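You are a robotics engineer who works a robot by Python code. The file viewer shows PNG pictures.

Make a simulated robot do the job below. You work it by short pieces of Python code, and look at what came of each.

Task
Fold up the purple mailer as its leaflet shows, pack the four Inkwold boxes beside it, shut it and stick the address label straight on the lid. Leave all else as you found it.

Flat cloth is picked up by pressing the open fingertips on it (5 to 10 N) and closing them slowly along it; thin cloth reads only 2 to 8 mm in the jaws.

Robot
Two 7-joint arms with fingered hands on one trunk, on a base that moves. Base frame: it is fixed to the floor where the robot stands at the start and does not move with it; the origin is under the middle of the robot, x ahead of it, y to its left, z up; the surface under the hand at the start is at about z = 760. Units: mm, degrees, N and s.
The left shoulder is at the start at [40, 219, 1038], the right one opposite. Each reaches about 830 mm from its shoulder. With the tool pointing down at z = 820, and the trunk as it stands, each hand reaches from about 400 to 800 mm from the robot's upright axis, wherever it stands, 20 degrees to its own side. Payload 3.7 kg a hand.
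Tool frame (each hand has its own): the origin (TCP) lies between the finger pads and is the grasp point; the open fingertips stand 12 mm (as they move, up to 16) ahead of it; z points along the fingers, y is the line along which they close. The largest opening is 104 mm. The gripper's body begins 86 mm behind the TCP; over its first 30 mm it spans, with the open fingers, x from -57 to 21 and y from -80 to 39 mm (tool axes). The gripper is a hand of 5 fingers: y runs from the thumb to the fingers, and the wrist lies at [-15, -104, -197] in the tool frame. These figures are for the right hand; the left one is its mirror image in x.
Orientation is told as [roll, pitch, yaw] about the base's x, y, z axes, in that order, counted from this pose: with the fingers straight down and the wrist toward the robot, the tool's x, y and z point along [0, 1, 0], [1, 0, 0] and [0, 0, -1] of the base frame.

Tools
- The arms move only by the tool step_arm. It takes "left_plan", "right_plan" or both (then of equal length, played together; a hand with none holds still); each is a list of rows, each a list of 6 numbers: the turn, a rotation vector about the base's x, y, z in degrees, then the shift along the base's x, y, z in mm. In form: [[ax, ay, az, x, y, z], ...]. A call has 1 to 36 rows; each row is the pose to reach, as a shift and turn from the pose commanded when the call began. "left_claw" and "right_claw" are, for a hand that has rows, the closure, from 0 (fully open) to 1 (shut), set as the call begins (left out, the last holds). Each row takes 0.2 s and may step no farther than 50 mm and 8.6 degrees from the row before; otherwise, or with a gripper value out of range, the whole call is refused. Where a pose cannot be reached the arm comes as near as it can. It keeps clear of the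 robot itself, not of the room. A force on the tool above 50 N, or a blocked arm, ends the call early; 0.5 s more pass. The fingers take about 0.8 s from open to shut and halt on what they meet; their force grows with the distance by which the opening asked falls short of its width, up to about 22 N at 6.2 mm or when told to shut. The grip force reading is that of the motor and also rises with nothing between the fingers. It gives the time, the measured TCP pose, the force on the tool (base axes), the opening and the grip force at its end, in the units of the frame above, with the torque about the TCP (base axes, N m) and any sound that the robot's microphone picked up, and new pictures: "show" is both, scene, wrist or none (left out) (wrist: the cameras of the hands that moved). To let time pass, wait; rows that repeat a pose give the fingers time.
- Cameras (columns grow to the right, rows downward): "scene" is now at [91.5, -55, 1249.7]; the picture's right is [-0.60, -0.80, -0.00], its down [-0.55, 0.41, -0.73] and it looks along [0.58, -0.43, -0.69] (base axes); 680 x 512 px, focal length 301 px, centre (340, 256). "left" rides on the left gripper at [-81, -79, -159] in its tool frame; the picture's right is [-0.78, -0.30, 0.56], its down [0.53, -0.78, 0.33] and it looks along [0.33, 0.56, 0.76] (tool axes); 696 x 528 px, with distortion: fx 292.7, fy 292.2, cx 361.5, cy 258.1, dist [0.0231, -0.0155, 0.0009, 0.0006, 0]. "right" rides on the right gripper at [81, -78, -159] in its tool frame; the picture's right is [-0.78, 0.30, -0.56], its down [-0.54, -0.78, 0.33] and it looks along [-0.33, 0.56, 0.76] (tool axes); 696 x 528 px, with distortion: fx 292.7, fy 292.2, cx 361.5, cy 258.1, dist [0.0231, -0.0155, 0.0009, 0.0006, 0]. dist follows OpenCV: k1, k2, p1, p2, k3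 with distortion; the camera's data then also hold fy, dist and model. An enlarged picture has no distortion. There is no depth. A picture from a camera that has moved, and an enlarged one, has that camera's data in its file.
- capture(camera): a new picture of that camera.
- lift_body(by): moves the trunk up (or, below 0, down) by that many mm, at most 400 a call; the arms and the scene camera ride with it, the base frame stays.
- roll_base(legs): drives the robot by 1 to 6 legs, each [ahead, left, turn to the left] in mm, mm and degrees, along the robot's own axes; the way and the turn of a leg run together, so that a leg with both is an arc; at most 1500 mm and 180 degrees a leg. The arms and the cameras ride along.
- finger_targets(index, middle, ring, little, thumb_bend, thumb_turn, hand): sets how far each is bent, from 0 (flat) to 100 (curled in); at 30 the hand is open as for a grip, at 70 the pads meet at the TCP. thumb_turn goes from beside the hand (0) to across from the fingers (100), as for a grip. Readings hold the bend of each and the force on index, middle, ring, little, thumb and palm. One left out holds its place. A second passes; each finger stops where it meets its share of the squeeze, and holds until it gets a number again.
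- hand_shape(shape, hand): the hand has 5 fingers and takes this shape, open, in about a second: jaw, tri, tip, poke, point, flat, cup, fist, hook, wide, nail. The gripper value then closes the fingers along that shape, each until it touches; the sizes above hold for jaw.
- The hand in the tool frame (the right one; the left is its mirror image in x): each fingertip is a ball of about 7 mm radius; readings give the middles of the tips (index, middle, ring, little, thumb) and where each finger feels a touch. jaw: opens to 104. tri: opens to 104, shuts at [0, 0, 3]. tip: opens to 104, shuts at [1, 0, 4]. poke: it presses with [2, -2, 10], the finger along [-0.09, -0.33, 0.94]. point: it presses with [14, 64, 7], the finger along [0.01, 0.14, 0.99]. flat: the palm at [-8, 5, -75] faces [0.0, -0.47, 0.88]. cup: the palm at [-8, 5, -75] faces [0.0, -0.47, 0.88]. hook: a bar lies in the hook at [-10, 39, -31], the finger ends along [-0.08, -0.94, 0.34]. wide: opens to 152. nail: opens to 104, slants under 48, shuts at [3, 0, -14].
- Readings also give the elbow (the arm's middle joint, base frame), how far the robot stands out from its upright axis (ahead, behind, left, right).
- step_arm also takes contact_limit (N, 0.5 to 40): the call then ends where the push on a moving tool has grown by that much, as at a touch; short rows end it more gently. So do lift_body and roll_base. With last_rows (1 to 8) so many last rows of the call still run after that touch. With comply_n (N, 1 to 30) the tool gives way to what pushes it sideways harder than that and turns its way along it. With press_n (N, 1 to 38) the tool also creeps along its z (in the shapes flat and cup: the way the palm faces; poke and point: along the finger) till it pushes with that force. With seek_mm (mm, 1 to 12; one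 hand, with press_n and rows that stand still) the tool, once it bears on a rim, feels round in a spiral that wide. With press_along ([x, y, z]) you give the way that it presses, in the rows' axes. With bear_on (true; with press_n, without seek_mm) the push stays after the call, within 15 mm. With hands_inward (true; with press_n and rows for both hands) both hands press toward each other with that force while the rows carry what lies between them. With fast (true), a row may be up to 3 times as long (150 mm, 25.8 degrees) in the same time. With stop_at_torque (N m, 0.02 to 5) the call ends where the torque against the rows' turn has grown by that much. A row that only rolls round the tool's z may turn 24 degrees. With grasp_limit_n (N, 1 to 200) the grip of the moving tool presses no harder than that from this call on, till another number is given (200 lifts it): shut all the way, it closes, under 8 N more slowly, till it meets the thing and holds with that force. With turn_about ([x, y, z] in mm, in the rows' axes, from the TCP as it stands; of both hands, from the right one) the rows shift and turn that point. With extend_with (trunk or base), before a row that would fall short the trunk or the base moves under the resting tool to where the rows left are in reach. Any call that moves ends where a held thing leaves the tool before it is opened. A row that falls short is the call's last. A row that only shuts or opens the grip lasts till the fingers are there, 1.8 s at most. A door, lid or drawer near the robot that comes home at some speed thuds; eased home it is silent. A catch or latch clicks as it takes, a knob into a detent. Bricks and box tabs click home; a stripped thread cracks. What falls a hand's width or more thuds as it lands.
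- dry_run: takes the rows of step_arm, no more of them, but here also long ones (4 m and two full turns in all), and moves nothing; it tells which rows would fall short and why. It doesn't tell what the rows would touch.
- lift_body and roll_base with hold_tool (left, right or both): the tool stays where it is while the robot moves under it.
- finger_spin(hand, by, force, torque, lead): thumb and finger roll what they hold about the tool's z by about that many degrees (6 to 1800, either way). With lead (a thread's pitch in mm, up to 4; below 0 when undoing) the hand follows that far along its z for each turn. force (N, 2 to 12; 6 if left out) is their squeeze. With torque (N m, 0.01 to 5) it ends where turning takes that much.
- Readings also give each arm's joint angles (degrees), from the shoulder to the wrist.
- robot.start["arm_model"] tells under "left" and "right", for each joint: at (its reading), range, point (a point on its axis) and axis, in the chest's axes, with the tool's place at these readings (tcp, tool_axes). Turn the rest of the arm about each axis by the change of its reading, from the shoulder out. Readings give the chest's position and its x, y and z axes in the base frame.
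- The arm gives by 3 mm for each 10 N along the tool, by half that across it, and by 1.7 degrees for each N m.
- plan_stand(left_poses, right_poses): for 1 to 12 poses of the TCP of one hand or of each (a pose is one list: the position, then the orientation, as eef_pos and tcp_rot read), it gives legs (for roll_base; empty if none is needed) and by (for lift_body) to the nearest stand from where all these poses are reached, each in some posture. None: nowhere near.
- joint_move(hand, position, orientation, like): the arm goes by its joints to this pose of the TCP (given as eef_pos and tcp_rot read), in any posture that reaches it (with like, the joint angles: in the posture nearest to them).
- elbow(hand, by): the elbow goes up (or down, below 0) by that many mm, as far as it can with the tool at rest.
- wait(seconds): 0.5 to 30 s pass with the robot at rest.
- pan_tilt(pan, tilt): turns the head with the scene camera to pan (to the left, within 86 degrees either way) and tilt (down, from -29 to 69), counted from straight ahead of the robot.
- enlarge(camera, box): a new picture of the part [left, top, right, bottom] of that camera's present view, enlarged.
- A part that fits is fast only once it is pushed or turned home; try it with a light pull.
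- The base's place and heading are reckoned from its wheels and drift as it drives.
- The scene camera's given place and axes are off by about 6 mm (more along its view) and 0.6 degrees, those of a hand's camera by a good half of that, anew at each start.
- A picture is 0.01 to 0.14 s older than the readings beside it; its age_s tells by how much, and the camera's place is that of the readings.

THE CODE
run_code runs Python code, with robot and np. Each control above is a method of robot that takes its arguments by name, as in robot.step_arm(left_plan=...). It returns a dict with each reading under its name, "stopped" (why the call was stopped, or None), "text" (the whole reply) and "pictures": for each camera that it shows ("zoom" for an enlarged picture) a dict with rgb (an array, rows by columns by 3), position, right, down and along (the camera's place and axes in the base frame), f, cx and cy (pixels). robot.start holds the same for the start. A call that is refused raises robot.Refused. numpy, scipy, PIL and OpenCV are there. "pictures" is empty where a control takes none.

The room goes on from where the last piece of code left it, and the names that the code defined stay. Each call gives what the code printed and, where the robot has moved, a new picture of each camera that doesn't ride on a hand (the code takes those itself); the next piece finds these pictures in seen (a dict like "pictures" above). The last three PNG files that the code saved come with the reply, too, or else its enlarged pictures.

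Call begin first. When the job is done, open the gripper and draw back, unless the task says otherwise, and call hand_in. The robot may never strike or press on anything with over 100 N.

Request:
begin()

```text
The code runs in /workdir/runs/start0.
time: 0.0
left_eef_pos: [537.7, -85.4, 987.8]
left_tcp_rot: [0.0, 0.1, 0.0]
left_contact_force: [0.2, -0.4, -0.4]
left_wrist_torque: [0.02, 0.02, -0.01]
left_gripper_width: 103.4
left_grasp_force: 0.1
left_shape: jaw
left_bend: [30.0, 30.0, 30.0, 30.0, 30.0, 97.0]
left_finger forces: [0.1, 0.0, 0.0, 0.0, 0.0, 0.0]
left_fingertips: [[-6.6, 57.8, 4.0], [11.0, 59.3, 3.2], [27.8, 60.0, 0.5], [43.1, 57.7, -18.7], [0.4, -58.8, 1.6]]
left_joint angles: [79.2, -12.5, -42.8, 75.4, 21.7, -113.5, 49.5]
left_elbow: [342.2, 137.6, 996.2]
right_eef_pos: [404.9, -436.5, 949.4]
right_tcp_rot: [0.1, 0.1, 0.0]
right_contact_force: [-0.4, -0.2, 0.1]
right_wrist_torque: [0.0, 0.01, -0.03]
right_gripper_width: 103.4
right_grasp_force: 0.1
right_shape: jaw
right_bend: [30.0, 30.0, 30.0, 30.0, 30.0, 97.0]
right_finger forces: [0.0, 0.1, 0.0, 0.0, 0.0, 0.0]
right_fingertips: [[6.3, 58.9, 3.2], [-10.9, 58.8, 3.6], [-27.6, 58.8, -0.3], [-43.1, 56.0, -19.5], [0.4, -58.8, 1.9]]
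right_joint angles: [22.4, 69.0, 16.7, 114.5, 71.8, -99.3, 17.2]
right_elbow: [100.4, -516.4, 947.0]
trunk travel left (down, up): [-275.0, 196.0]
robot x, y, heading: [2.4, 0.9, 0.1]
stands out: [614.0, 409.0, 281.0, 591.0]
chest position: [1.4, -1.9, 1037.1]
chest axes: [[1.0, 0.0, -0.0013], [0.0, 1.0, 0.0026], [0.0013, -0.0026, 1.0]]
head pan, tilt: [-36.6, 43.2]
at 0 s; pictures: scene
```

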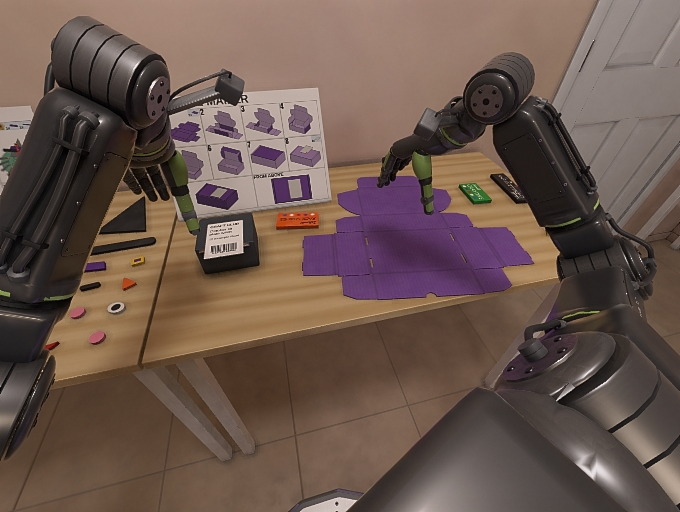

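```python
import numpy as np, cv2
from PIL import Image
print(robot.start.keys())
print(robot.start['arm_model'])
p=robot.start['pictures']['scene']
print({k:v for k,v in p.items() if k!='rgb'})
r=robot.enlarge(camera='scene',box=[165,80,340,215])
Image.fromarray(r['pictures']['zoom']['rgb']).save('a.png')
r=robot.enlarge(camera='scene',box=[290,160,545,320])
Image.fromarray(r['pictures']['zoom']['rgb']).save('b.png')
r=robot.enlarge(camera='scene',box=[180,190,340,300])
Image.fromarray(r['pictures']['zoom']['rgb']).save('c.png')
print(r['text'])
```

```text
dict_keys(['stopped', 'text', 'time', 'left_eef_pos', 'left_tcp_rot', 'left_contact_force', 'left_wrist_torque', 'left_gripper_width', 'left_grasp_force', 'left_shape', 'left_bend', 'left_finger forces', 'left_fingertips', 'left_joint angles', 'left_elbow', 'right_eef_pos', 'right_tcp_rot', 'right_contact_force', 'right_wrist_torque', 'right_gripper_width', 'right_grasp_force', 'right_shape', 'right_bend', 'right_finger forces', 'right_fingertips', 'right_joint angles', 'right_elbow', 'trunk travel left (down, up)', 'robot x, y, heading', 'stands out', 'chest position', 'chest axes', 'head pan, tilt', 'pictures', 'arm_model'])
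{'left': {'at': [79.23, -12.48, -42.75, 75.35, 21.72, -113.51, 49.47], 'range': [[-66.0, 170.0], [-23.0, 147.0], [-147.0, 147.0], [2.0, 144.0], [-164.0, 164.0], [-115.0, 115.0], [-172.0, 172.0]], 'point': [[38.6, 153.3, 0.2], [38.6, 221.9, 0.1], [129.9, 201.2, -17.1], [342.8, 139.9, -42.2], [383.4, 74.0, 14.3], [430.2, -64.2, 149.7], [463.4, -64.3, 105.9]], 'axis': [[0.0, -1.0, 0.0026], [0.1855, 0.0026, 0.9826], [-0.9594, 0.2166, 0.1806], [-0.2819, -0.7186, -0.6358], [-0.2349, 0.6941, -0.6804], [-0.6061, -0.6519, -0.4557], [-0.6031, 0.0032, 0.7976]], 'slides': [False, False, False, False, False, False, False], 'tcp': [535.0, -79.9, -47.3], 'tool_axes': [[-0.0002, 1.0, -0.0041], [1.0, 0.0002, 0.0017], [0.0017, -0.0041, -1.0]]}, 'right': {'at': [22.44, 68.99, 16.72, 114.54, 71.77, -99.3, 17.25], 'range': [[-66.0, 170.0], [-23.0, 147.0], [-147.0, 147.0], [2.0, 144.0], [-164.0, 164.0], [-115.0, 115.0], [-172.0, 172.0]], 'point': [[38.6, -147.9, 1.0], [38.6, -216.4, 1.2], [51.7, -305.3, -30.1], [97.8, -514.8, -90.8], [168.1, -505.0, -26.4], [298.4, -446.1, 112.2], [331.5, -446.3, 68.3]], 'axis': [[0.0, -1.0, 0.0026], [-0.9238, -0.001, -0.3829], [0.1373, -0.9344, -0.3288], [-0.6081, -0.3415, 0.7166], [0.6542, 0.2956, 0.6961], [0.2368, -0.9542, 0.1827], [0.6031, -0.0031, -0.7977]], 'slides': [False, False, False, False, False, False, False], 'tcp': [403.1, -431.9, -85.0], 'tool_axes': [[-0.0003, 1.0, -0.0041], [1.0, 0.0003, 0.0016], [0.0016, -0.0041, -1.0]]}}
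{'position': array([  91.5,  -55. , 1249.7]), 'right': array([-0.5958, -0.8031, -0.0013]), 'down': array([-0.5507,  0.4098, -0.7272]), 'along': array([ 0.5845, -0.4325, -0.6865]), 'f': 301.0, 'cx': 340.0, 'cy': 256.0, 'age_s': 0.038}
4.25 times; it has an f, cx and cy of its own
at 0 s; pictures: a.png, b.png, c.png
```

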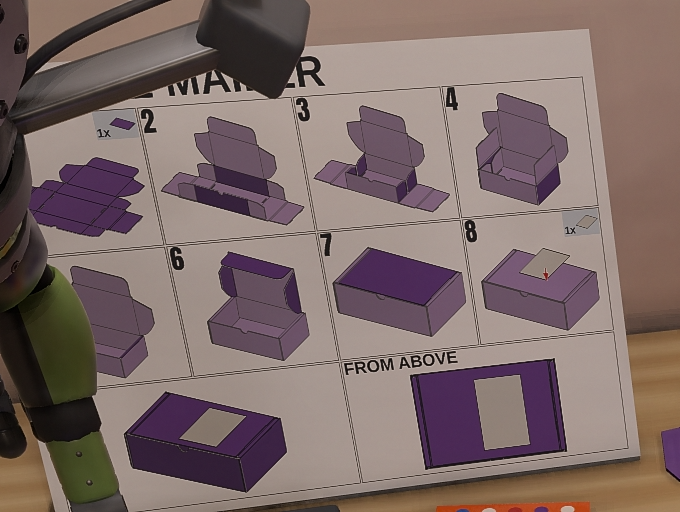

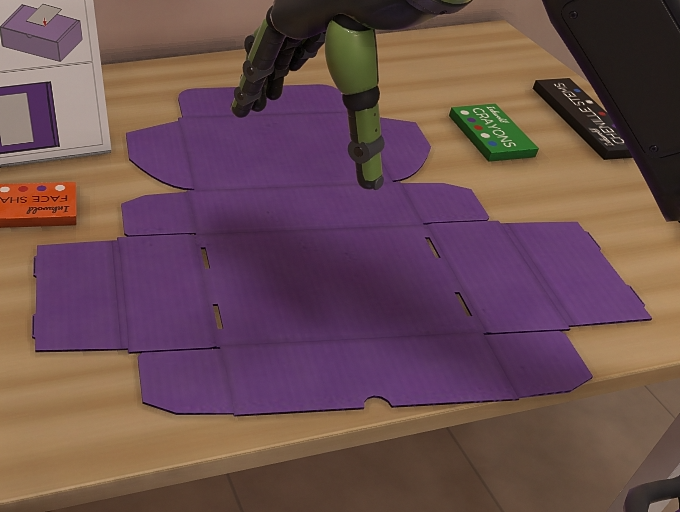

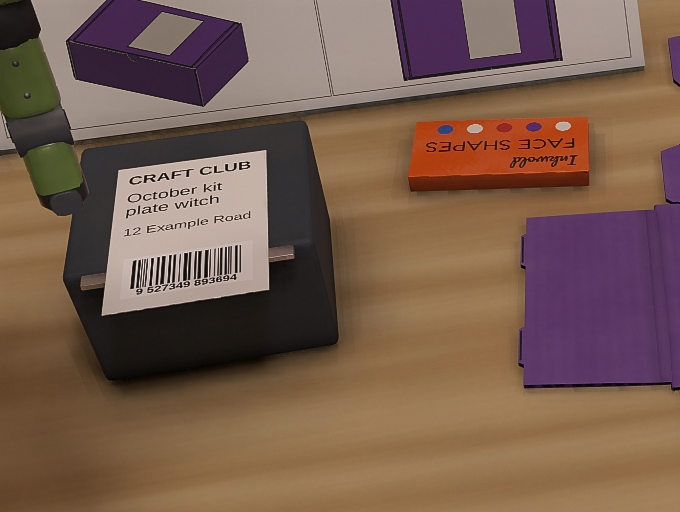

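```python
from scipy.spatial.transform import Rotation as Rot
np.set_printoptions(precision=1,suppress=True,linewidth=150)
def ray(p,u,v):
    if 'dist' in p and p['dist'] is not None and np.any(np.array(p['dist'])!=0):
        K=np.array([[p['f'],0,p['cx']],[0,p.get('fy',p['f']),p['cy']],[0,0,1]])
        xy=cv2.undistortPoints(np.array([[[u,v]]],float),K,np.array(p['dist'],float))[0,0]
    else:
        xy=[(u-p['cx'])/p['f'],(v-p['cy'])/p.get('fy',p['f'])]
    d=np.array(p['along'])+xy[0]*np.array(p['right'])+xy[1]*np.array(p['down'])
    return np.array(p['position'],float),d/np.linalg.norm(d)
def onz(p,u,v,z=760):
    o,d=ray(p,u,v); return o+d*(z-o[2])/d[2]
def proj(p,P):
    P=np.atleast_2d(np.array(P,float))-p['position']
    c=np.stack([P@p['right'],P@p['down'],P@p['along']],1)
    x=c[:,0]/c[:,2];y=c[:,1]/c[:,2]
    if 'dist' in p and p['dist'] is not None:
        k1,k2,p1,p2,k3=p['dist'];r2=x*x+y*y;s=1+k1*r2+k2*r2*r2+k3*r2**3
        x,y=x*s+2*p1*x*y+p2*(r2+2*x*x),y*s+p1*(r2+2*y*y)+2*p2*x*y
    return np.stack([x*p['f']+p['cx'],y*p.get('fy',p['f'])+p['cy']],1)
def tri(obs):
    A=np.zeros((3,3));b=np.zeros(3)
    for p,u,v in obs:
        o,d=ray(p,u,v);M=np.eye(3)-np.outer(d,d);A+=M;b+=M@o
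    X=np.linalg.solve(A,b)
    return X,[float(np.linalg.norm(np.cross(X-ray(*ob)[0],ray(*ob)[1]))) for ob in obs]
def save(p,name): Image.fromarray(p['rgb'] if isinstance(p,dict) else p).save(name)
def cap(c,name=None):
    p=robot.capture(camera=c)['pictures'][c]
    if name: save(p,name)
    return p
def zoom(c,box,name=None):
    p=robot.enlarge(camera=c,box=[int(b) for b in box])['pictures']['zoom']
    if name: save(p,name)
    return p
s0=robot.start['pictures']['scene']
for n,(u,v) in dict(tabFL=(140,365),tabFR=(540,283),tabBR=(482,152),mFL=(378,299),mFR=(484,291),label=(227,240),orange=(298,220),green=(475,193),black=(508,187),leafL=(180,218),leafR=(331,202)).items():
    print(n,onz(s0,u,v))
pl=cap('left','a.png');pr=cap('right','b.png')
print({k:v for k,v in pl.items() if k!='rgb'})
print({k:v for k,v in pr.items() if k!='rgb'})
```

```text
tabFL [494.5  73.8 760. ]
tabFR [ 182.1 -659.7  760. ]
tabBR [  646.2 -1125.7   760. ]
mFL [ 358.2 -349.4  760. ]
mFR [ 240.9 -543.   760. ]
label [ 725.  -170.6  760. ]
orange [ 690.8 -356.9  760. ]
green [ 487.5 -859.3  760. ]
black [ 447.3 -972.   760. ]
leafL [ 891.8 -102.3  760. ]
leafR [ 709.  -479.5  760. ]
{'position': array([ 458.3, -167.2, 1147.1]), 'right': array([-0.3, -0.8, -0.6]), 'down': array([-0.8,  0.5, -0.3]), 'along': array([ 0.6,  0.3, -0.8]), 'f': 292.7, 'cx': 361.5, 'cy': 258.1, 'fy': 292.2, 'dist': array([ 0., -0.,  0.,  0.,  0.]), 'model': 'radial', 'age_s': 0.048}
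{'position': array([ 326.8, -354.9, 1108.3]), 'right': array([ 0.3, -0.8,  0.6]), 'down': array([-0.8, -0.5, -0.3]), 'along': array([ 0.6, -0.3, -0.8]), 'f': 292.7, 'cx': 361.5, 'cy': 258.1, 'fy': 292.2, 'dist': array([ 0., -0.,  0.,  0.,  0.]), 'model': 'radial', 'age_s': 0.033}
at 0 s; pictures: a.png, b.png
```

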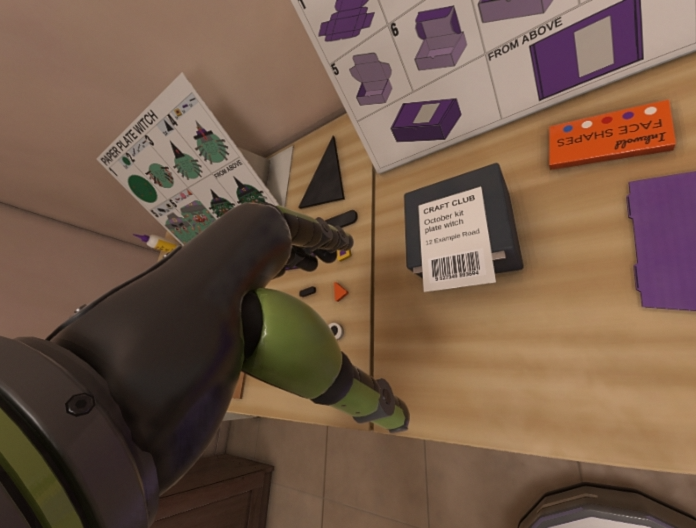

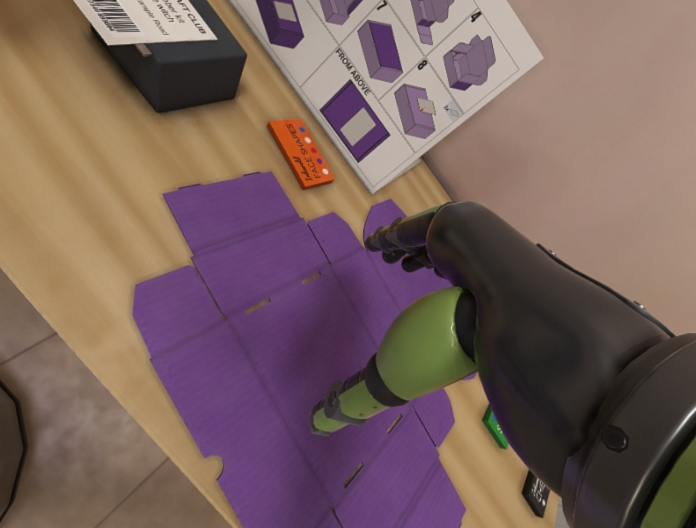

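```python
np.set_printoptions(precision=2,suppress=True,linewidth=150)
r=robot.pan_tilt(pan=-65,tilt=45); s1=r['pictures']['scene']; save(s1,'a.png')
r=robot.pan_tilt(pan=-20,tilt=69); s2=r['pictures']['scene']; save(s2,'b.png')
r=robot.pan_tilt(pan=10,tilt=35); s3=r['pictures']['scene']; save(s3,'c.png')
```

```text
at 4 s; pictures: scene, a.png, b.png, c.png
```

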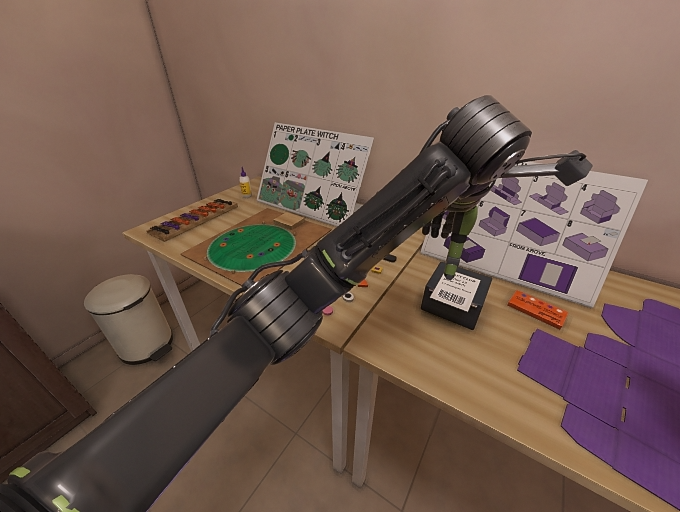

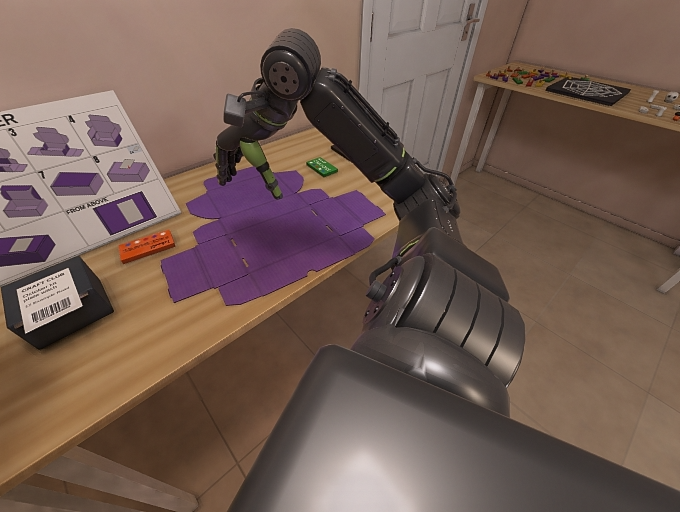

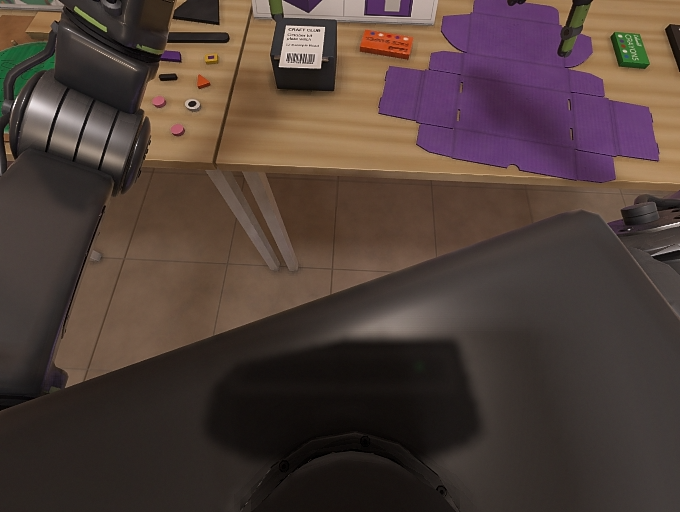

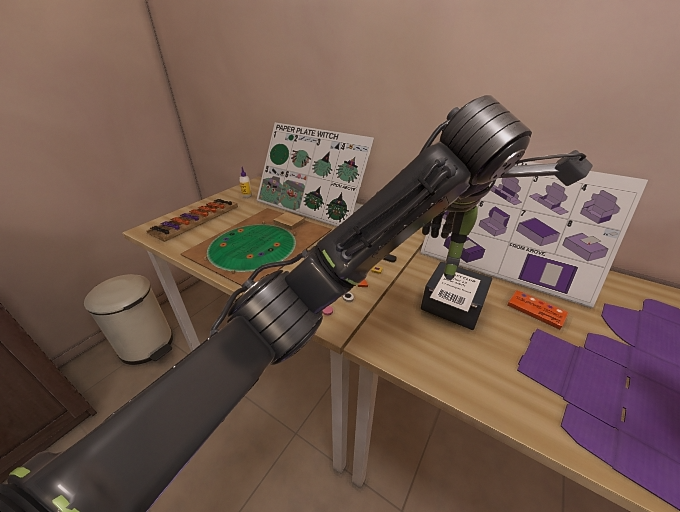

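```python
r=robot.pan_tilt(pan=-45,tilt=45); s4=r['pictures']['scene']
z=zoom('scene',[220,150,520,375],'a.png')
print(r['text'])
```

```text
time: 5.9
left_eef_pos: [537.7, -85.7, 987.6]
left_tcp_rot: [0.0, 0.1, 0.0]
left_contact_force: [-0.3, -0.1, 0.2]
left_wrist_torque: [-0.03, -0.02, 0.01]
left_gripper_width: 103.4
left_grasp_force: 0.0
left_shape: jaw
left_bend: [30.0, 30.0, 30.0, 30.0, 30.0, 97.0]
left_finger forces: [0.0, 0.1, 0.0, 0.0, 0.0, 0.0]
left_fingertips: [[-6.6, 57.8, 4.0], [11.0, 59.3, 3.2], [27.8, 60.0, 0.5], [43.1, 57.7, -18.7], [0.4, -58.8, 1.6]]
left_joint angles: [79.3, -12.5, -42.8, 75.2, 21.7, -113.5, 49.4]
left_elbow: [342.2, 137.6, 996.2]
right_eef_pos: [404.5, -436.6, 949.2]
right_tcp_rot: [0.1, 0.1, 0.0]
right_contact_force: [-0.3, 0.3, -0.6]
right_wrist_torque: [-0.01, -0.01, -0.04]
right_gripper_width: 103.4
right_grasp_force: 0.0
right_shape: jaw
right_bend: [30.0, 30.0, 30.0, 30.0, 30.0, 97.0]
right_finger forces: [0.0, 0.0, 0.0, 0.0, 0.0, 0.0]
right_fingertips: [[6.3, 58.9, 3.2], [-10.9, 58.8, 3.6], [-27.6, 58.8, -0.3], [-43.1, 56.0, -19.5], [0.4, -58.8, 1.9]]
right_joint angles: [22.3, 68.9, 16.9, 114.5, 71.8, -99.4, 17.2]
right_elbow: [100.4, -516.4, 947.0]
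trunk travel left (down, up): [-275.0, 196.0]
robot x, y, heading: [2.4, 0.9, 0.1]
stands out: [614.0, 409.0, 281.0, 591.0]
chest position: [1.3, -1.9, 1037.1]
chest axes: [[1.0, 0.0, -0.0013], [0.0, 1.0, 0.0026], [0.0013, -0.0026, 1.0]]
head pan, tilt: [-45.1, 45.1]
at 6 s; pictures: scene, a.png
```

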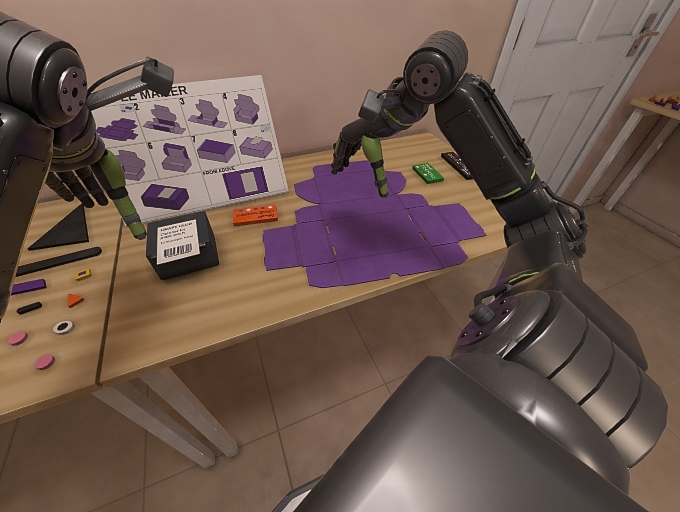

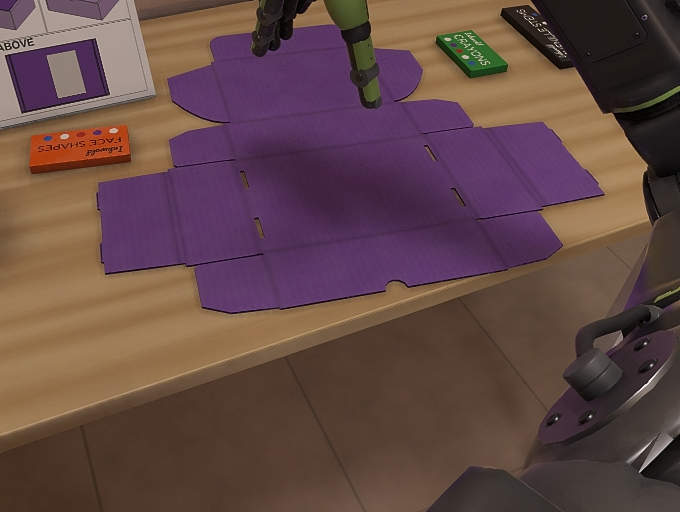

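```python
P={n:onz(z,u,v,762) for n,(u,v) in dict(bFL=(264,254),bFR=(477,219),bBL=(236,160),bBR=(421,134),fwL=(280,307),fwR=(509,267),sLf=(105,273),sLb=(98,183),sRf=(605,195),sRb=(546,121),lidL=(226,122),lidR=(405,102),tL=(212,38),tR=(345,25),tabA=(0,437),tabB=(645,220)).items()}
for k,v in P.items(): print(k,v)
for a,b in [('bFL','bFR'),('bBL','bBR'),('bFL','bBL'),('bFR','bBR'),('sLf','sRf'),('fwL','fwR'),('bFL','fwL'),('bBL','lidL'),('tabA','tabB')]:
    d=P[b]-P[a];print(a,b,np.linalg.norm(d),np.degrees(np.arctan2(d[1],d[0])))
```

```text
bFL [ 414.96 -385.82  762.  ]
bFR [ 294.55 -576.34  762.  ]
bBL [ 542.54 -467.    762.  ]
bBR [ 423.16 -655.25  762.  ]
fwL [ 356.93 -349.12  762.  ]
fwR [ 235.21 -540.35  762.  ]
sLf [ 504.88 -260.8   762.  ]
sLb [ 620.1  -333.12  762.  ]
sRf [ 218.16 -705.25  762.  ]
sRb [ 331.49 -783.56  762.  ]
lidL [ 604.96 -508.57  762.  ]
lidR [ 477.38 -695.8   762.  ]
tL [ 769.52 -631.71  762.  ]
tR [ 660.29 -793.79  762.  ]
tabA [ 420.32 -102.12  762.  ]
tabB [ 170.89 -697.33  762.  ]
bFL bFR 225.38862930934775 -122.29407954865698
bBL bBR 222.9168938972183 -122.38097664097448
bFL bBL 151.21219289642605 -32.47022682383719
bFR bBR 150.88674368534078 -31.531901827876293
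sLf sRf 528.909930289969 -122.82665957163266
fwL fwR 226.68717961641624 -122.47853787955054
bFL fwL 68.66433997896067 147.68801823754788
bBL lidL 74.99131641531174 -33.66106841509568
tabA tabB 645.3616891078973 -112.73671438939881
at 6 s; pictures: none, as the robot has not moved
```

```python
r=robot.roll_base(legs=[[0,0,-32.4],[100,-218,0]])
print(r['text'])
r=robot.pan_tilt(pan=0,tilt=45)
```

```text
time: 10.0
left_eef_pos: [362.9, -609.6, 987.9]
left_tcp_rot: [0.1, 0.1, -33.7]
left_contact_force: [-0.3, 0.4, -0.1]
left_wrist_torque: [0.02, 0.02, 0.0]
left_gripper_width: 103.4
left_grasp_force: 0.1
left_shape: jaw
left_bend: [30.0, 30.0, 30.0, 30.0, 30.0, 97.0]
left_finger forces: [0.0, 0.1, 0.0, 0.0, 0.0, 0.0]
left_fingertips: [[-6.6, 57.8, 4.0], [11.0, 59.3, 3.2], [27.8, 60.0, 0.5], [43.1, 57.7, -18.7], [0.4, -58.8, 1.6]]
left_joint angles: [79.3, -12.5, -42.8, 75.3, 21.7, -113.6, 49.4]
left_elbow: [323.7, -316.7, 995.8]
right_eef_pos: [57.0, -828.7, 948.5]
right_tcp_rot: [0.1, 0.0, -33.6]
right_contact_force: [0.3, -0.6, 0.4]
right_wrist_torque: [0.0, -0.02, -0.04]
right_gripper_width: 103.7
right_grasp_force: 0.0
right_shape: jaw
right_bend: [30.0, 30.0, 30.0, 30.0, 30.0, 97.0]
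right_finger forces: [0.1, 0.1, 0.1, 0.0, 0.0, 0.0]
right_fingertips: [[6.3, 58.9, 3.2], [-10.9, 58.8, 3.6], [-27.6, 58.8, -0.3], [-43.1, 56.0, -19.5], [0.4, -58.8, 1.9]]
right_joint angles: [22.5, 69.0, 16.6, 114.5, 71.8, -99.3, 17.3]
right_elbow: [-243.3, -725.5, 944.3]
trunk travel left (down, up): [-275.0, 196.0]
robot x, y, heading: [-41.6, -242.0, -33.5]
stands out: [614.0, 409.0, 281.0, 591.0]
chest position: [-37.9, -242.8, 1036.7]
chest axes: [[0.8317, -0.5552, -0.0012], [0.5552, 0.8317, 0.0025], [-0.0004, -0.0028, 1.0]]
head pan, tilt: [-45.1, 45.1]
at 11 s; pictures: scene
```

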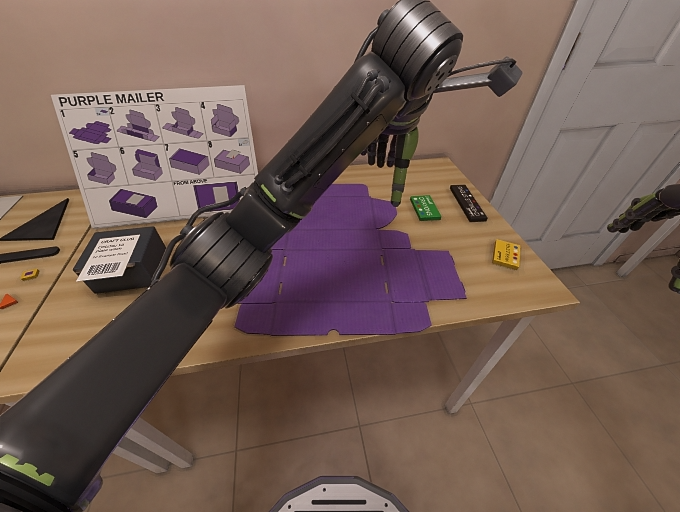

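```python
R0=np.array([[0,1,0],[1,0,0],[0,0,-1.]]).T
WO=np.array([419.,-521,0]); WA=-32.3
RW=Rot.from_euler('z',WA,degrees=True).as_matrix()
def b2w(p): return (np.array(p,float)-WO)@RW
def w2b(p): return np.array(p,float)@RW.T+WO
def E(r,p,y): return Rot.from_euler('xyz',[r,p,y],degrees=True).as_matrix()@R0
def toE(R): return Rot.from_matrix(R@R0.T).as_euler('xyz',degrees=True)
def rot(ax,a):
    v={'x':[1,0,0],'y':[0,1,0],'z':[0,0,1]}[ax] if isinstance(ax,str) else np.array(ax)/np.linalg.norm(ax)
    return Rot.from_rotvec(np.radians(a)*np.array(v,float)).as_matrix()
S={}
def upd(r):
    for k,v in r.items():
        if k not in('pictures',): S[k]=v
    return r
def pose(h): return b2w(S[h+'_eef_pos']), RW.T@E(*S[h+'_tcp_rot'])
def force(h): return np.array(S[h+'_contact_force'])@RW
def tips(h):
    p,R=pose(h); return np.array(S[h+'_fingertips'])@R.T+p
def st(hs=('left','right')):
    if isinstance(hs,str): hs=(hs,)
    for h in hs:
        p,R=pose(h)
        print(h,'p',p.round(1),'e',toE(R).round(1),'F',force(h).round(1),'w',S[h+'_gripper_width'],'ff',S[h+'_finger forces'],'j',np.round(S[h+'_joint angles']).astype(int))
    if S.get('stopped'): print('STOPPED:',S['stopped'])
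def extra(r):
    for l in r['text'].split('\n'):
        k=l.split(':')[0]
        if k not in robot.start: print('  >>',l)
CMD={}
def sync(h=None):
    for x in ([h] if h else ['left','right']): CMD[x]=pose(x)
def interp(a,b,t):
    dv=Rot.from_matrix(b[1]@a[1].T).as_rotvec()
    return a[0]+(b[0]-a[0])*t, Rot.from_rotvec(dv*t).as_matrix()@a[1]
def nst(a,b,step,astep):
    return max(1,int(np.ceil(max(np.linalg.norm(b[0]-a[0])/step,np.degrees(Rot.from_matrix(b[1]@a[1].T).magnitude())/astep)-1e-6)))
def row(a,b):
    return list(np.degrees(Rot.from_matrix(b[1]@a[1].T).as_rotvec())@RW.T)+list((b[0]-a[0])@RW.T)
def norm_wp(h,wps):
    if isinstance(wps,tuple): wps=[wps]
    out=[];prev=CMD[h]
    for w in wps:
        p=prev[0] if w[0] is None else np.array(w[0],float)
        R=prev[1] if (len(w)<2 or w[1] is None) else np.array(w[1])
        prev=(p,R);out.append(prev)
    return out
def path(L=None,R=None,step=35,astep=7):
    W={h:norm_wp(h,w) for h,w in (('left',L),('right',R)) if w is not None}
    n=max(len(w) for w in W.values())
    for h in W: W[h]+= [W[h][-1]]*(n-len(W[h]))
    seq={h:[] for h in W};prev={h:CMD[h] for h in W}
    for i in range(n):
        k=max(nst(prev[h],W[h][i],step,astep) for h in W)
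        for h in W:
            seq[h]+=[interp(prev[h],W[h][i],(j+1)/k) for j in range(k)];prev[h]=W[h][i]
    return seq
def go(L=None,R=None,step=35,astep=7,lc=None,rc=None,hold=0,quiet=False,**kw):
    seq=path(L,R,step,astep)
    for h in seq: seq[h]+=[seq[h][-1]]*hold
    n=len(next(iter(seq.values())))
    for i in range(0,n,36):
        a={h+'_plan':[row(CMD[h],q) for q in seq[h][i:i+36]] for h in seq}
        if lc is not None: a['left_claw']=lc
        if rc is not None: a['right_claw']=rc
        r=upd(robot.step_arm(**a,**kw))
        if not quiet: extra(r)
        if r['stopped'] or 'press_n' in kw or 'comply_n' in kw:
            for h in seq: sync(h)
            if r['stopped']: break
        else:
            for h in seq:
                CMD[h]=seq[h][i:i+36][-1]
                e=np.linalg.norm(pose(h)[0]-CMD[h][0])
                if e>6 and not quiet: print('  !! off by',h,round(e,1))
    if not quiet: st(tuple(seq))
    return r
def dry(L=None,R=None):
    a={}
    for h,w in (('left',L),('right',R)):
        if w is not None: a[h+'_plan']=[row(CMD[h],q) for q in norm_wp(h,w)]
    r=robot.dry_run(**a); print(r['text']); return r
def wcam(p):
    q=dict(p); q['position']=b2w(p['position'])
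    for k in('right','down','along'): q[k]=np.array(p[k])@RW
    return q
def cap(c,name=None):
    p=wcam(robot.capture(camera=c)['pictures'][c])
    if name: save(p,name)
    return p
def zoom(c,box,name=None):
    p=wcam(robot.enlarge(camera=c,box=[int(b) for b in box])['pictures']['zoom'])
    if name: save(p,name)
    return p
upd(r);sync();st()
print(b2w(S['chest position']))
dry(L=[([-60,260,1000],E(0,0,0))],R=[([-60,-260,1000],E(0,0,0))])
```

```text
left p [   0.1 -105.1  987.6] e [ 0.1  0.1 -1.4] F [-0.2 -0.4 -0.3] w 103.4 ff [0.1, 0.0, 0.1, 0.0, 0.1, 0.0] j [  79  -12  -43   75   22 -114   49]
right p [-141.5 -453.8  948.4] e [ 0.1  0.  -1.3] F [-0.1  0.2 -0.4] w 103.7 ff [0.0, 0.0, 0.1, 0.1, 0.0, 0.1] j [ 22  69  17 114  72 -99  17]
[-534.72   -9.02 1036.7 ]
every row is in reach
left fingertips at the last pose, as now bent (base frame): [[552.0, -303.0, 998.0], [562.0, -289.0, 997.0], [572.0, -275.0, 1001.0], [577.0, -261.0, 1020.0], [456.0, -235.0, 999.0]]
right fingertips at the last pose, as now bent (base frame): [[282.0, -733.0, 998.0], [273.0, -748.0, 997.0], [264.0, -762.0, 1001.0], [255.0, -774.0, 1020.0], [180.0, -675.0, 999.0]]
at 11 s; pictures: scene
```

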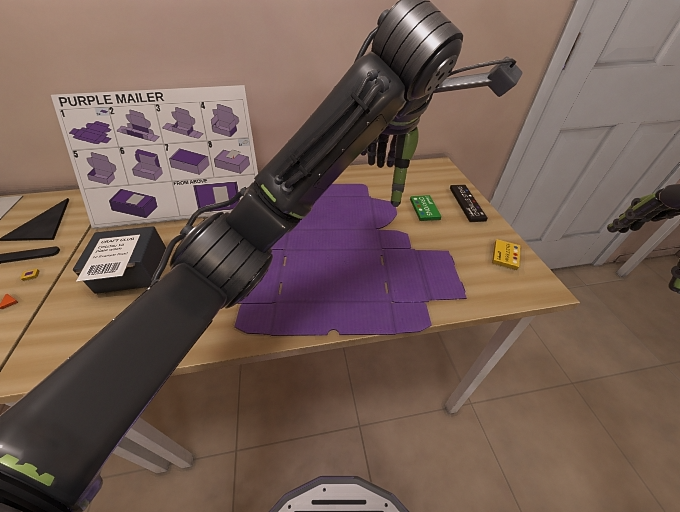

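```python
go(L=([-100,330,960],E(0,0,0)),R=([-100,-330,960],E(0,0,0)),step=45)
sc=cap('scene')
zoom('scene',[45,80,270,235],'a.png')
cap('left','b.png');cap('right','c.png')
```

```text
>> left joints allow a turn about the tool's z of: [190.0, -140.0]
  >> right joints allow a turn about the tool's z of: [150.0, -190.0]
left p [-100.9  331.2  958.5] e [ 0.  -0.2  0.1] F [-0.3 -0.3  0. ] w 103.8 ff [0.1, 0.0, 0.1, 0.1, 0.0, 0.0] j [ 76  80 -51 121  77 -85  40]
right p [-102.3 -328.4  961.4] e [-0.1  0.2  0. ] F [-0.7  0.2  0.2] w 103.7 ff [0.0, 0.0, 0.0, 0.0, 0.0, 0.0] j [  59   62  -25  120   68 -102   38]
at 15 s; pictures: scene, a.png, b.png, c.png
```

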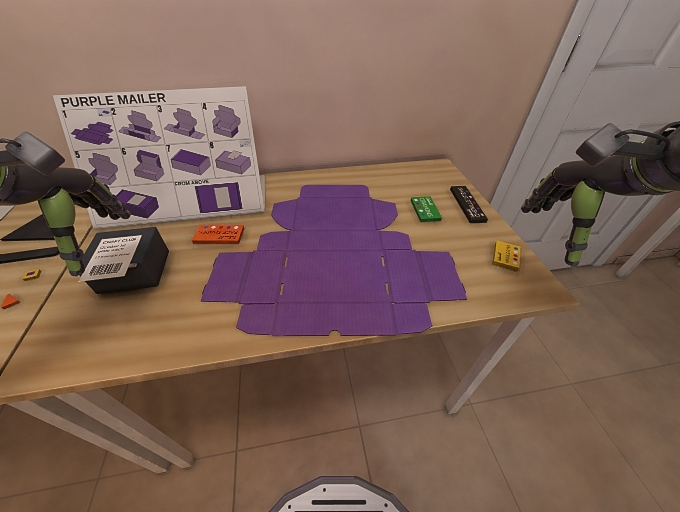

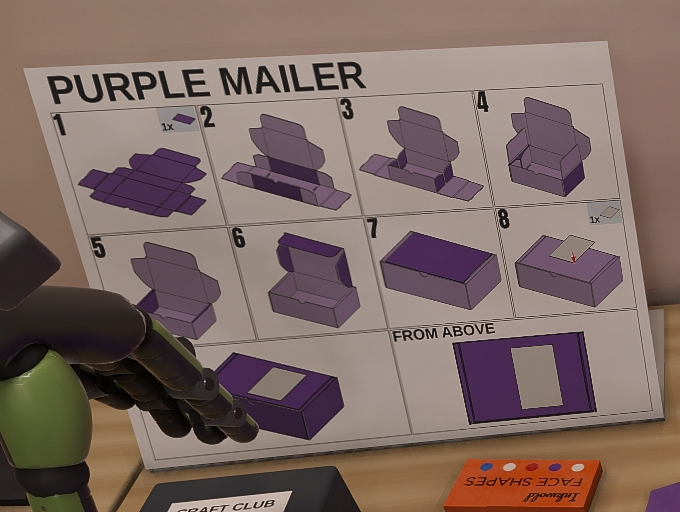

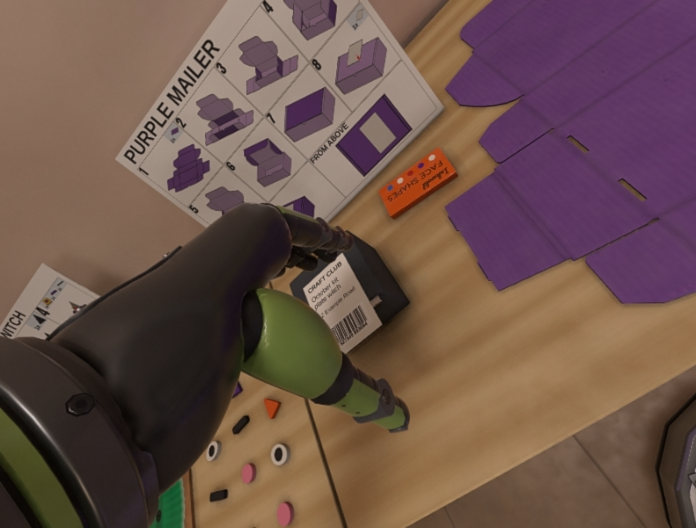

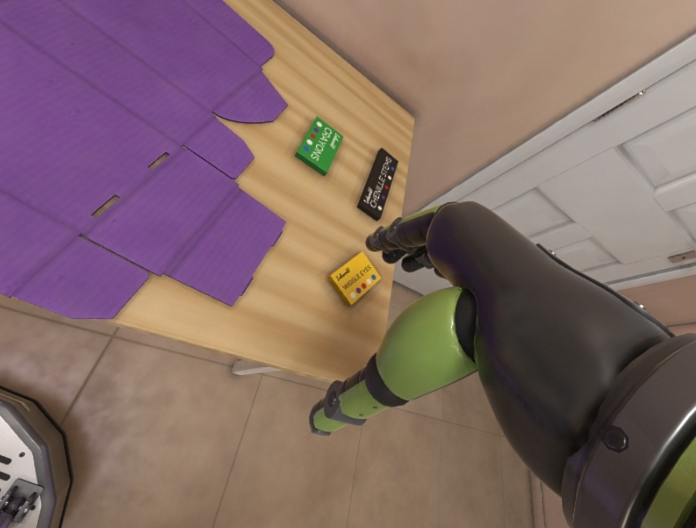

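```python
zoom('scene',[110,100,200,160],'a.png')
zoom('scene',[165,95,260,175],'b.png')
zoom('scene',[80,140,175,200],'c.png')
```

```text
at 15 s; pictures: a.png, b.png, c.png
```

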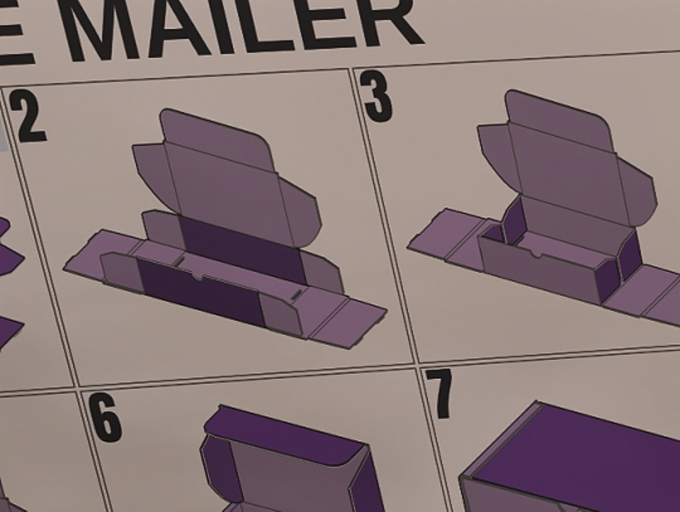

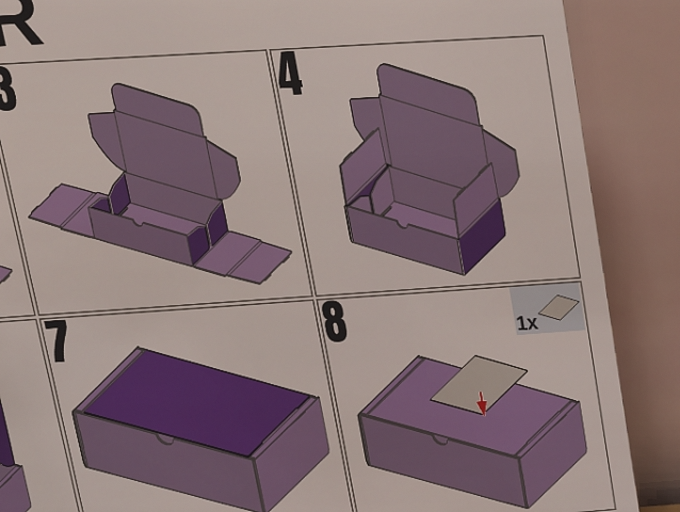

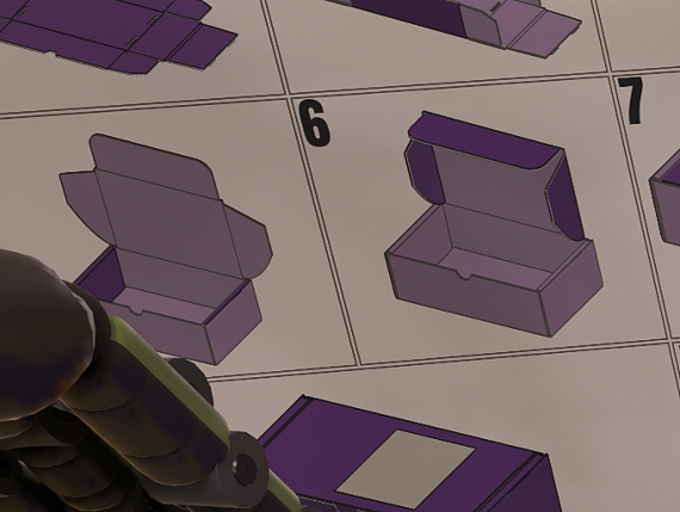

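```python
zl=zoom('left',[430,90,696,320],'a.png')
zr=zoom('right',[40,110,310,330],'b.png')
zs=zoom('scene',[190,175,480,345],'c.png')
```

```text
at 15 s; pictures: a.png, b.png, c.png
```

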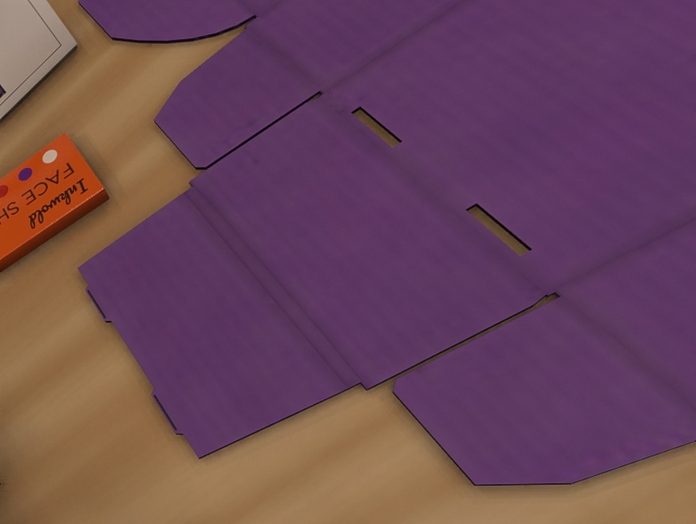

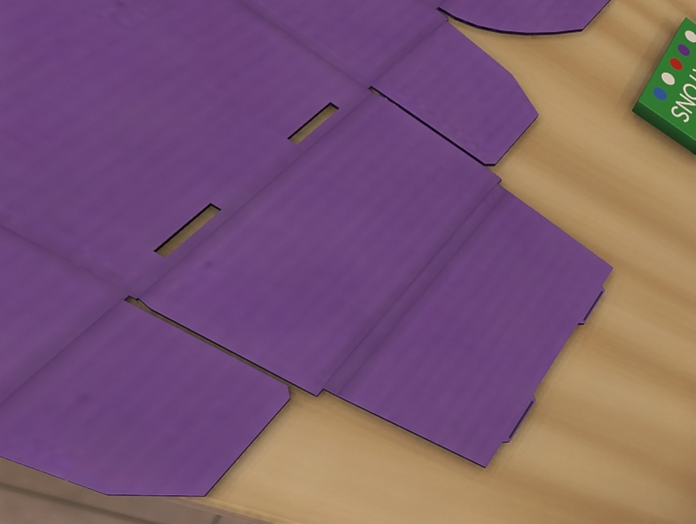

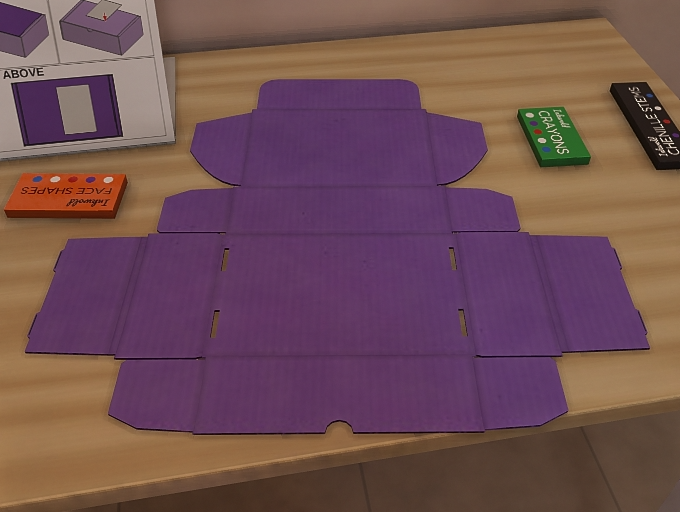

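```python
print(tri([(zl,199,458),(zs,25,352)]))
print(tri([(zl,78,268),(zs,67,239)]))
print(tri([(zl,366,389),(zs,114,358)]))
print(tri([(zr,486,467),(zs,650,349)]))
print(tri([(zr,612,268),(zs,607,237)]))
print(tri([(zr,318,395),(zs,562,356)]))
pts=dict(inLf=(25,352),inLb=(67,239),swLf=(114,358),swLb=(149,235),bFL=(205,357),bBL=(229,233),bFR=(474,355),bBR=(450,233),swRf=(562,356),swRb=(529,233),inRf=(650,349),inRb=(607,237),fwL=(193,433),fwR=(484,431),earFL1=(121,362),earFL2=(108,414),earFL3=(138,429),earFR1=(556,360),earFR2=(568,411),earBL1=(158,231),earBL2=(165,197),earBL3=(192,190),earBR1=(520,230),lidL=(240,186),lidR=(437,186),lidfL=(252,110),lidfR=(426,110),tuckL=(262,81),tuckR=(415,81),dustL1=(198,122),dustL2=(190,151),dustR1=(481,122),dustR2=(488,151),slot1=(226,248),slot2=(224,271),slot3=(217,310),slot4=(214,338),notch=(339,421),tabE1=(0,505),tabE2=(680,397),tabB1=(180,57),tabB2=(606,18))
for k,(u,v) in pts.items(): print(k,onz(zs,u,v,762).round(1))
```

```text
(array([-66.78, 259.84, 763.62]), [1.4294921980506827, 1.4294921980507176])
(array([ 70.83, 258.82, 764.25]), [0.391667190590815, 0.3916671905909085])
(array([-75.4 , 182.57, 764.74]), [1.142484803567376, 1.1424848035673507])
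(array([ -81.44, -270.62,  768.41]), [4.11632749426752, 4.116327494267417])
(array([  56.52, -272.85,  764.31]), [3.7397245671527193, 3.7397245671527775])
(array([ -87.06, -194.69,  768.07]), [4.075482039892109, 4.075482039892112])
inLf [-64.3 260.  762. ]
inLb [ 72.7 260.1 762. ]
swLf [-72.3 183.1 762. ]
swLb [ 76.5 180.3 762. ]
bFL [-73.  106.6 762. ]
bBL [ 77.5 101.3 762. ]
bFR [ -76.2 -120.6  762. ]
bBR [  72.4 -118.4  762. ]
swRf [ -78.9 -194.8  762. ]
swRb [  70.6 -196.9  762. ]
inRf [ -73.4 -271.5  762. ]
inRb [  63.2 -272.9  762. ]
fwL [-144.7  107.   762. ]
fwR [-148.2 -117.9  762. ]
earFL1 [-76.5 176.4 762. ]
earFL2 [-126.3  176.3  762. ]
earFL3 [-140.2  150.1  762. ]
earFR1 [ -82.9 -188.8  762. ]
earFR2 [-132.  -187.2  762. ]
earBL1 [ 82.  172.4 762. ]
earBL2 [133.5 173.8 762. ]
earBL3 [144.2 147.  762. ]
earBR1 [  75.1 -188.8  762. ]
lidL [149.5  96.8 762. ]
lidR [ 144.7 -113.3  762. ]
lidfL [291.3  94.8 762. ]
lidfR [ 286.4 -115.4  762. ]
tuckL [355.6  87.  762. ]
tuckR [ 351.2 -107.7  762. ]
dustL1 [267.8 156.8 762. ]
dustL2 [211.9 158.5 762. ]
dustR1 [ 260.1 -178.   762. ]
dustR2 [ 204.1 -177.4  762. ]
slot1 [ 56.5 102.1 762. ]
slot2 [ 25.9 100.9 762. ]
slot3 [-21.7 102.2 762. ]
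slot4 [-53.1 101.3 762. ]
notch [-136.8   -5.8  762. ]
tabE1 [-199.2  237.1  762. ]
tabE2 [-121.3 -280.4  762. ]
tabB1 [417.1 200.  762. ]
tabB2 [ 511.6 -397.1  762. ]
at 15 s; pictures: none, as the robot has not moved
```

```python
go(R=([-100,-120,960],E(0,0,70)),step=45,astep=8)
def shape(h,s):
    r=upd(robot.hand_shape(shape=s,hand=h)); return r
def zat(c,P,half,name=None,pic=None):
    p=pic or cap(c); u,v=proj(p,P)[0]; H,W=p['rgb'].shape[:2]
    hw=half;hh=half*H/W
    u=min(max(u,hw),W-hw);v=min(max(v,hh),H-hh)
    return zoom(c,[u-hw,v-hh,u+hw,v+hh],name)
ims=[]
for s,c in (('nail',0.62),('point',None),('flat',None),('poke',None)):
    shape('right',s)
    if c: go(R=(None,),rc=c,hold=3,quiet=True)
    print(s,S['right_fingertips'],S['right_bend'],S['right_gripper_width'])
    ims.append(zat('scene',pose('right')[0]+[0,0,40],120)['rgb'])
save(np.vstack([np.hstack(ims[:2]),np.hstack(ims[2:])]),'a.png')
```

```text
>> right joints allow a turn about the tool's z of: [200.0, -150.0]
right p [ -99.5 -119.1  963.2] e [ 0.   0.3 69.8] F [-0.4 -0.1 -0.2] w 103.7 ff [0.1, 0.0, 0.0, 0.0, 0.0, 0.1] j [ 69  32 -35 106  87 -99  -7]
nail [[2.3, 26.6, -14.3], [-9.0, -3.2, -47.0], [-24.9, -7.5, -55.6], [-35.8, -9.6, -63.0], [1.9, -28.8, -14.8]] [65.0, 93.0, 95.0, 96.0, 43.0, 100.0] 40.4
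point [[14.1, 66.9, -2.7], [-9.8, -8.0, -51.7], [-25.2, -10.8, -56.6], [-38.0, -10.9, -61.5], [19.3, 33.1, -26.9]] [26.0, 96.0, 96.0, 96.0, 100.0, 57.0] 0.0
flat [[11.8, 93.9, -22.0], [-10.8, 102.7, -16.2], [-32.9, 89.4, -15.7], [-55.5, 66.0, -28.4], [41.8, 56.0, -47.1]] [3.0, 3.0, 8.0, 17.0, 33.0, 14.0] 95.9
poke [[2.0, 6.1, 5.3], [-9.0, -3.1, -43.9], [-25.4, -6.3, -51.8], [-37.8, -8.3, -55.8], [12.0, 0.5, -37.0]] [67.0, 91.0, 93.0, 92.0, 100.0, 92.0] 0.1
at 24 s; pictures: scene, a.png
```

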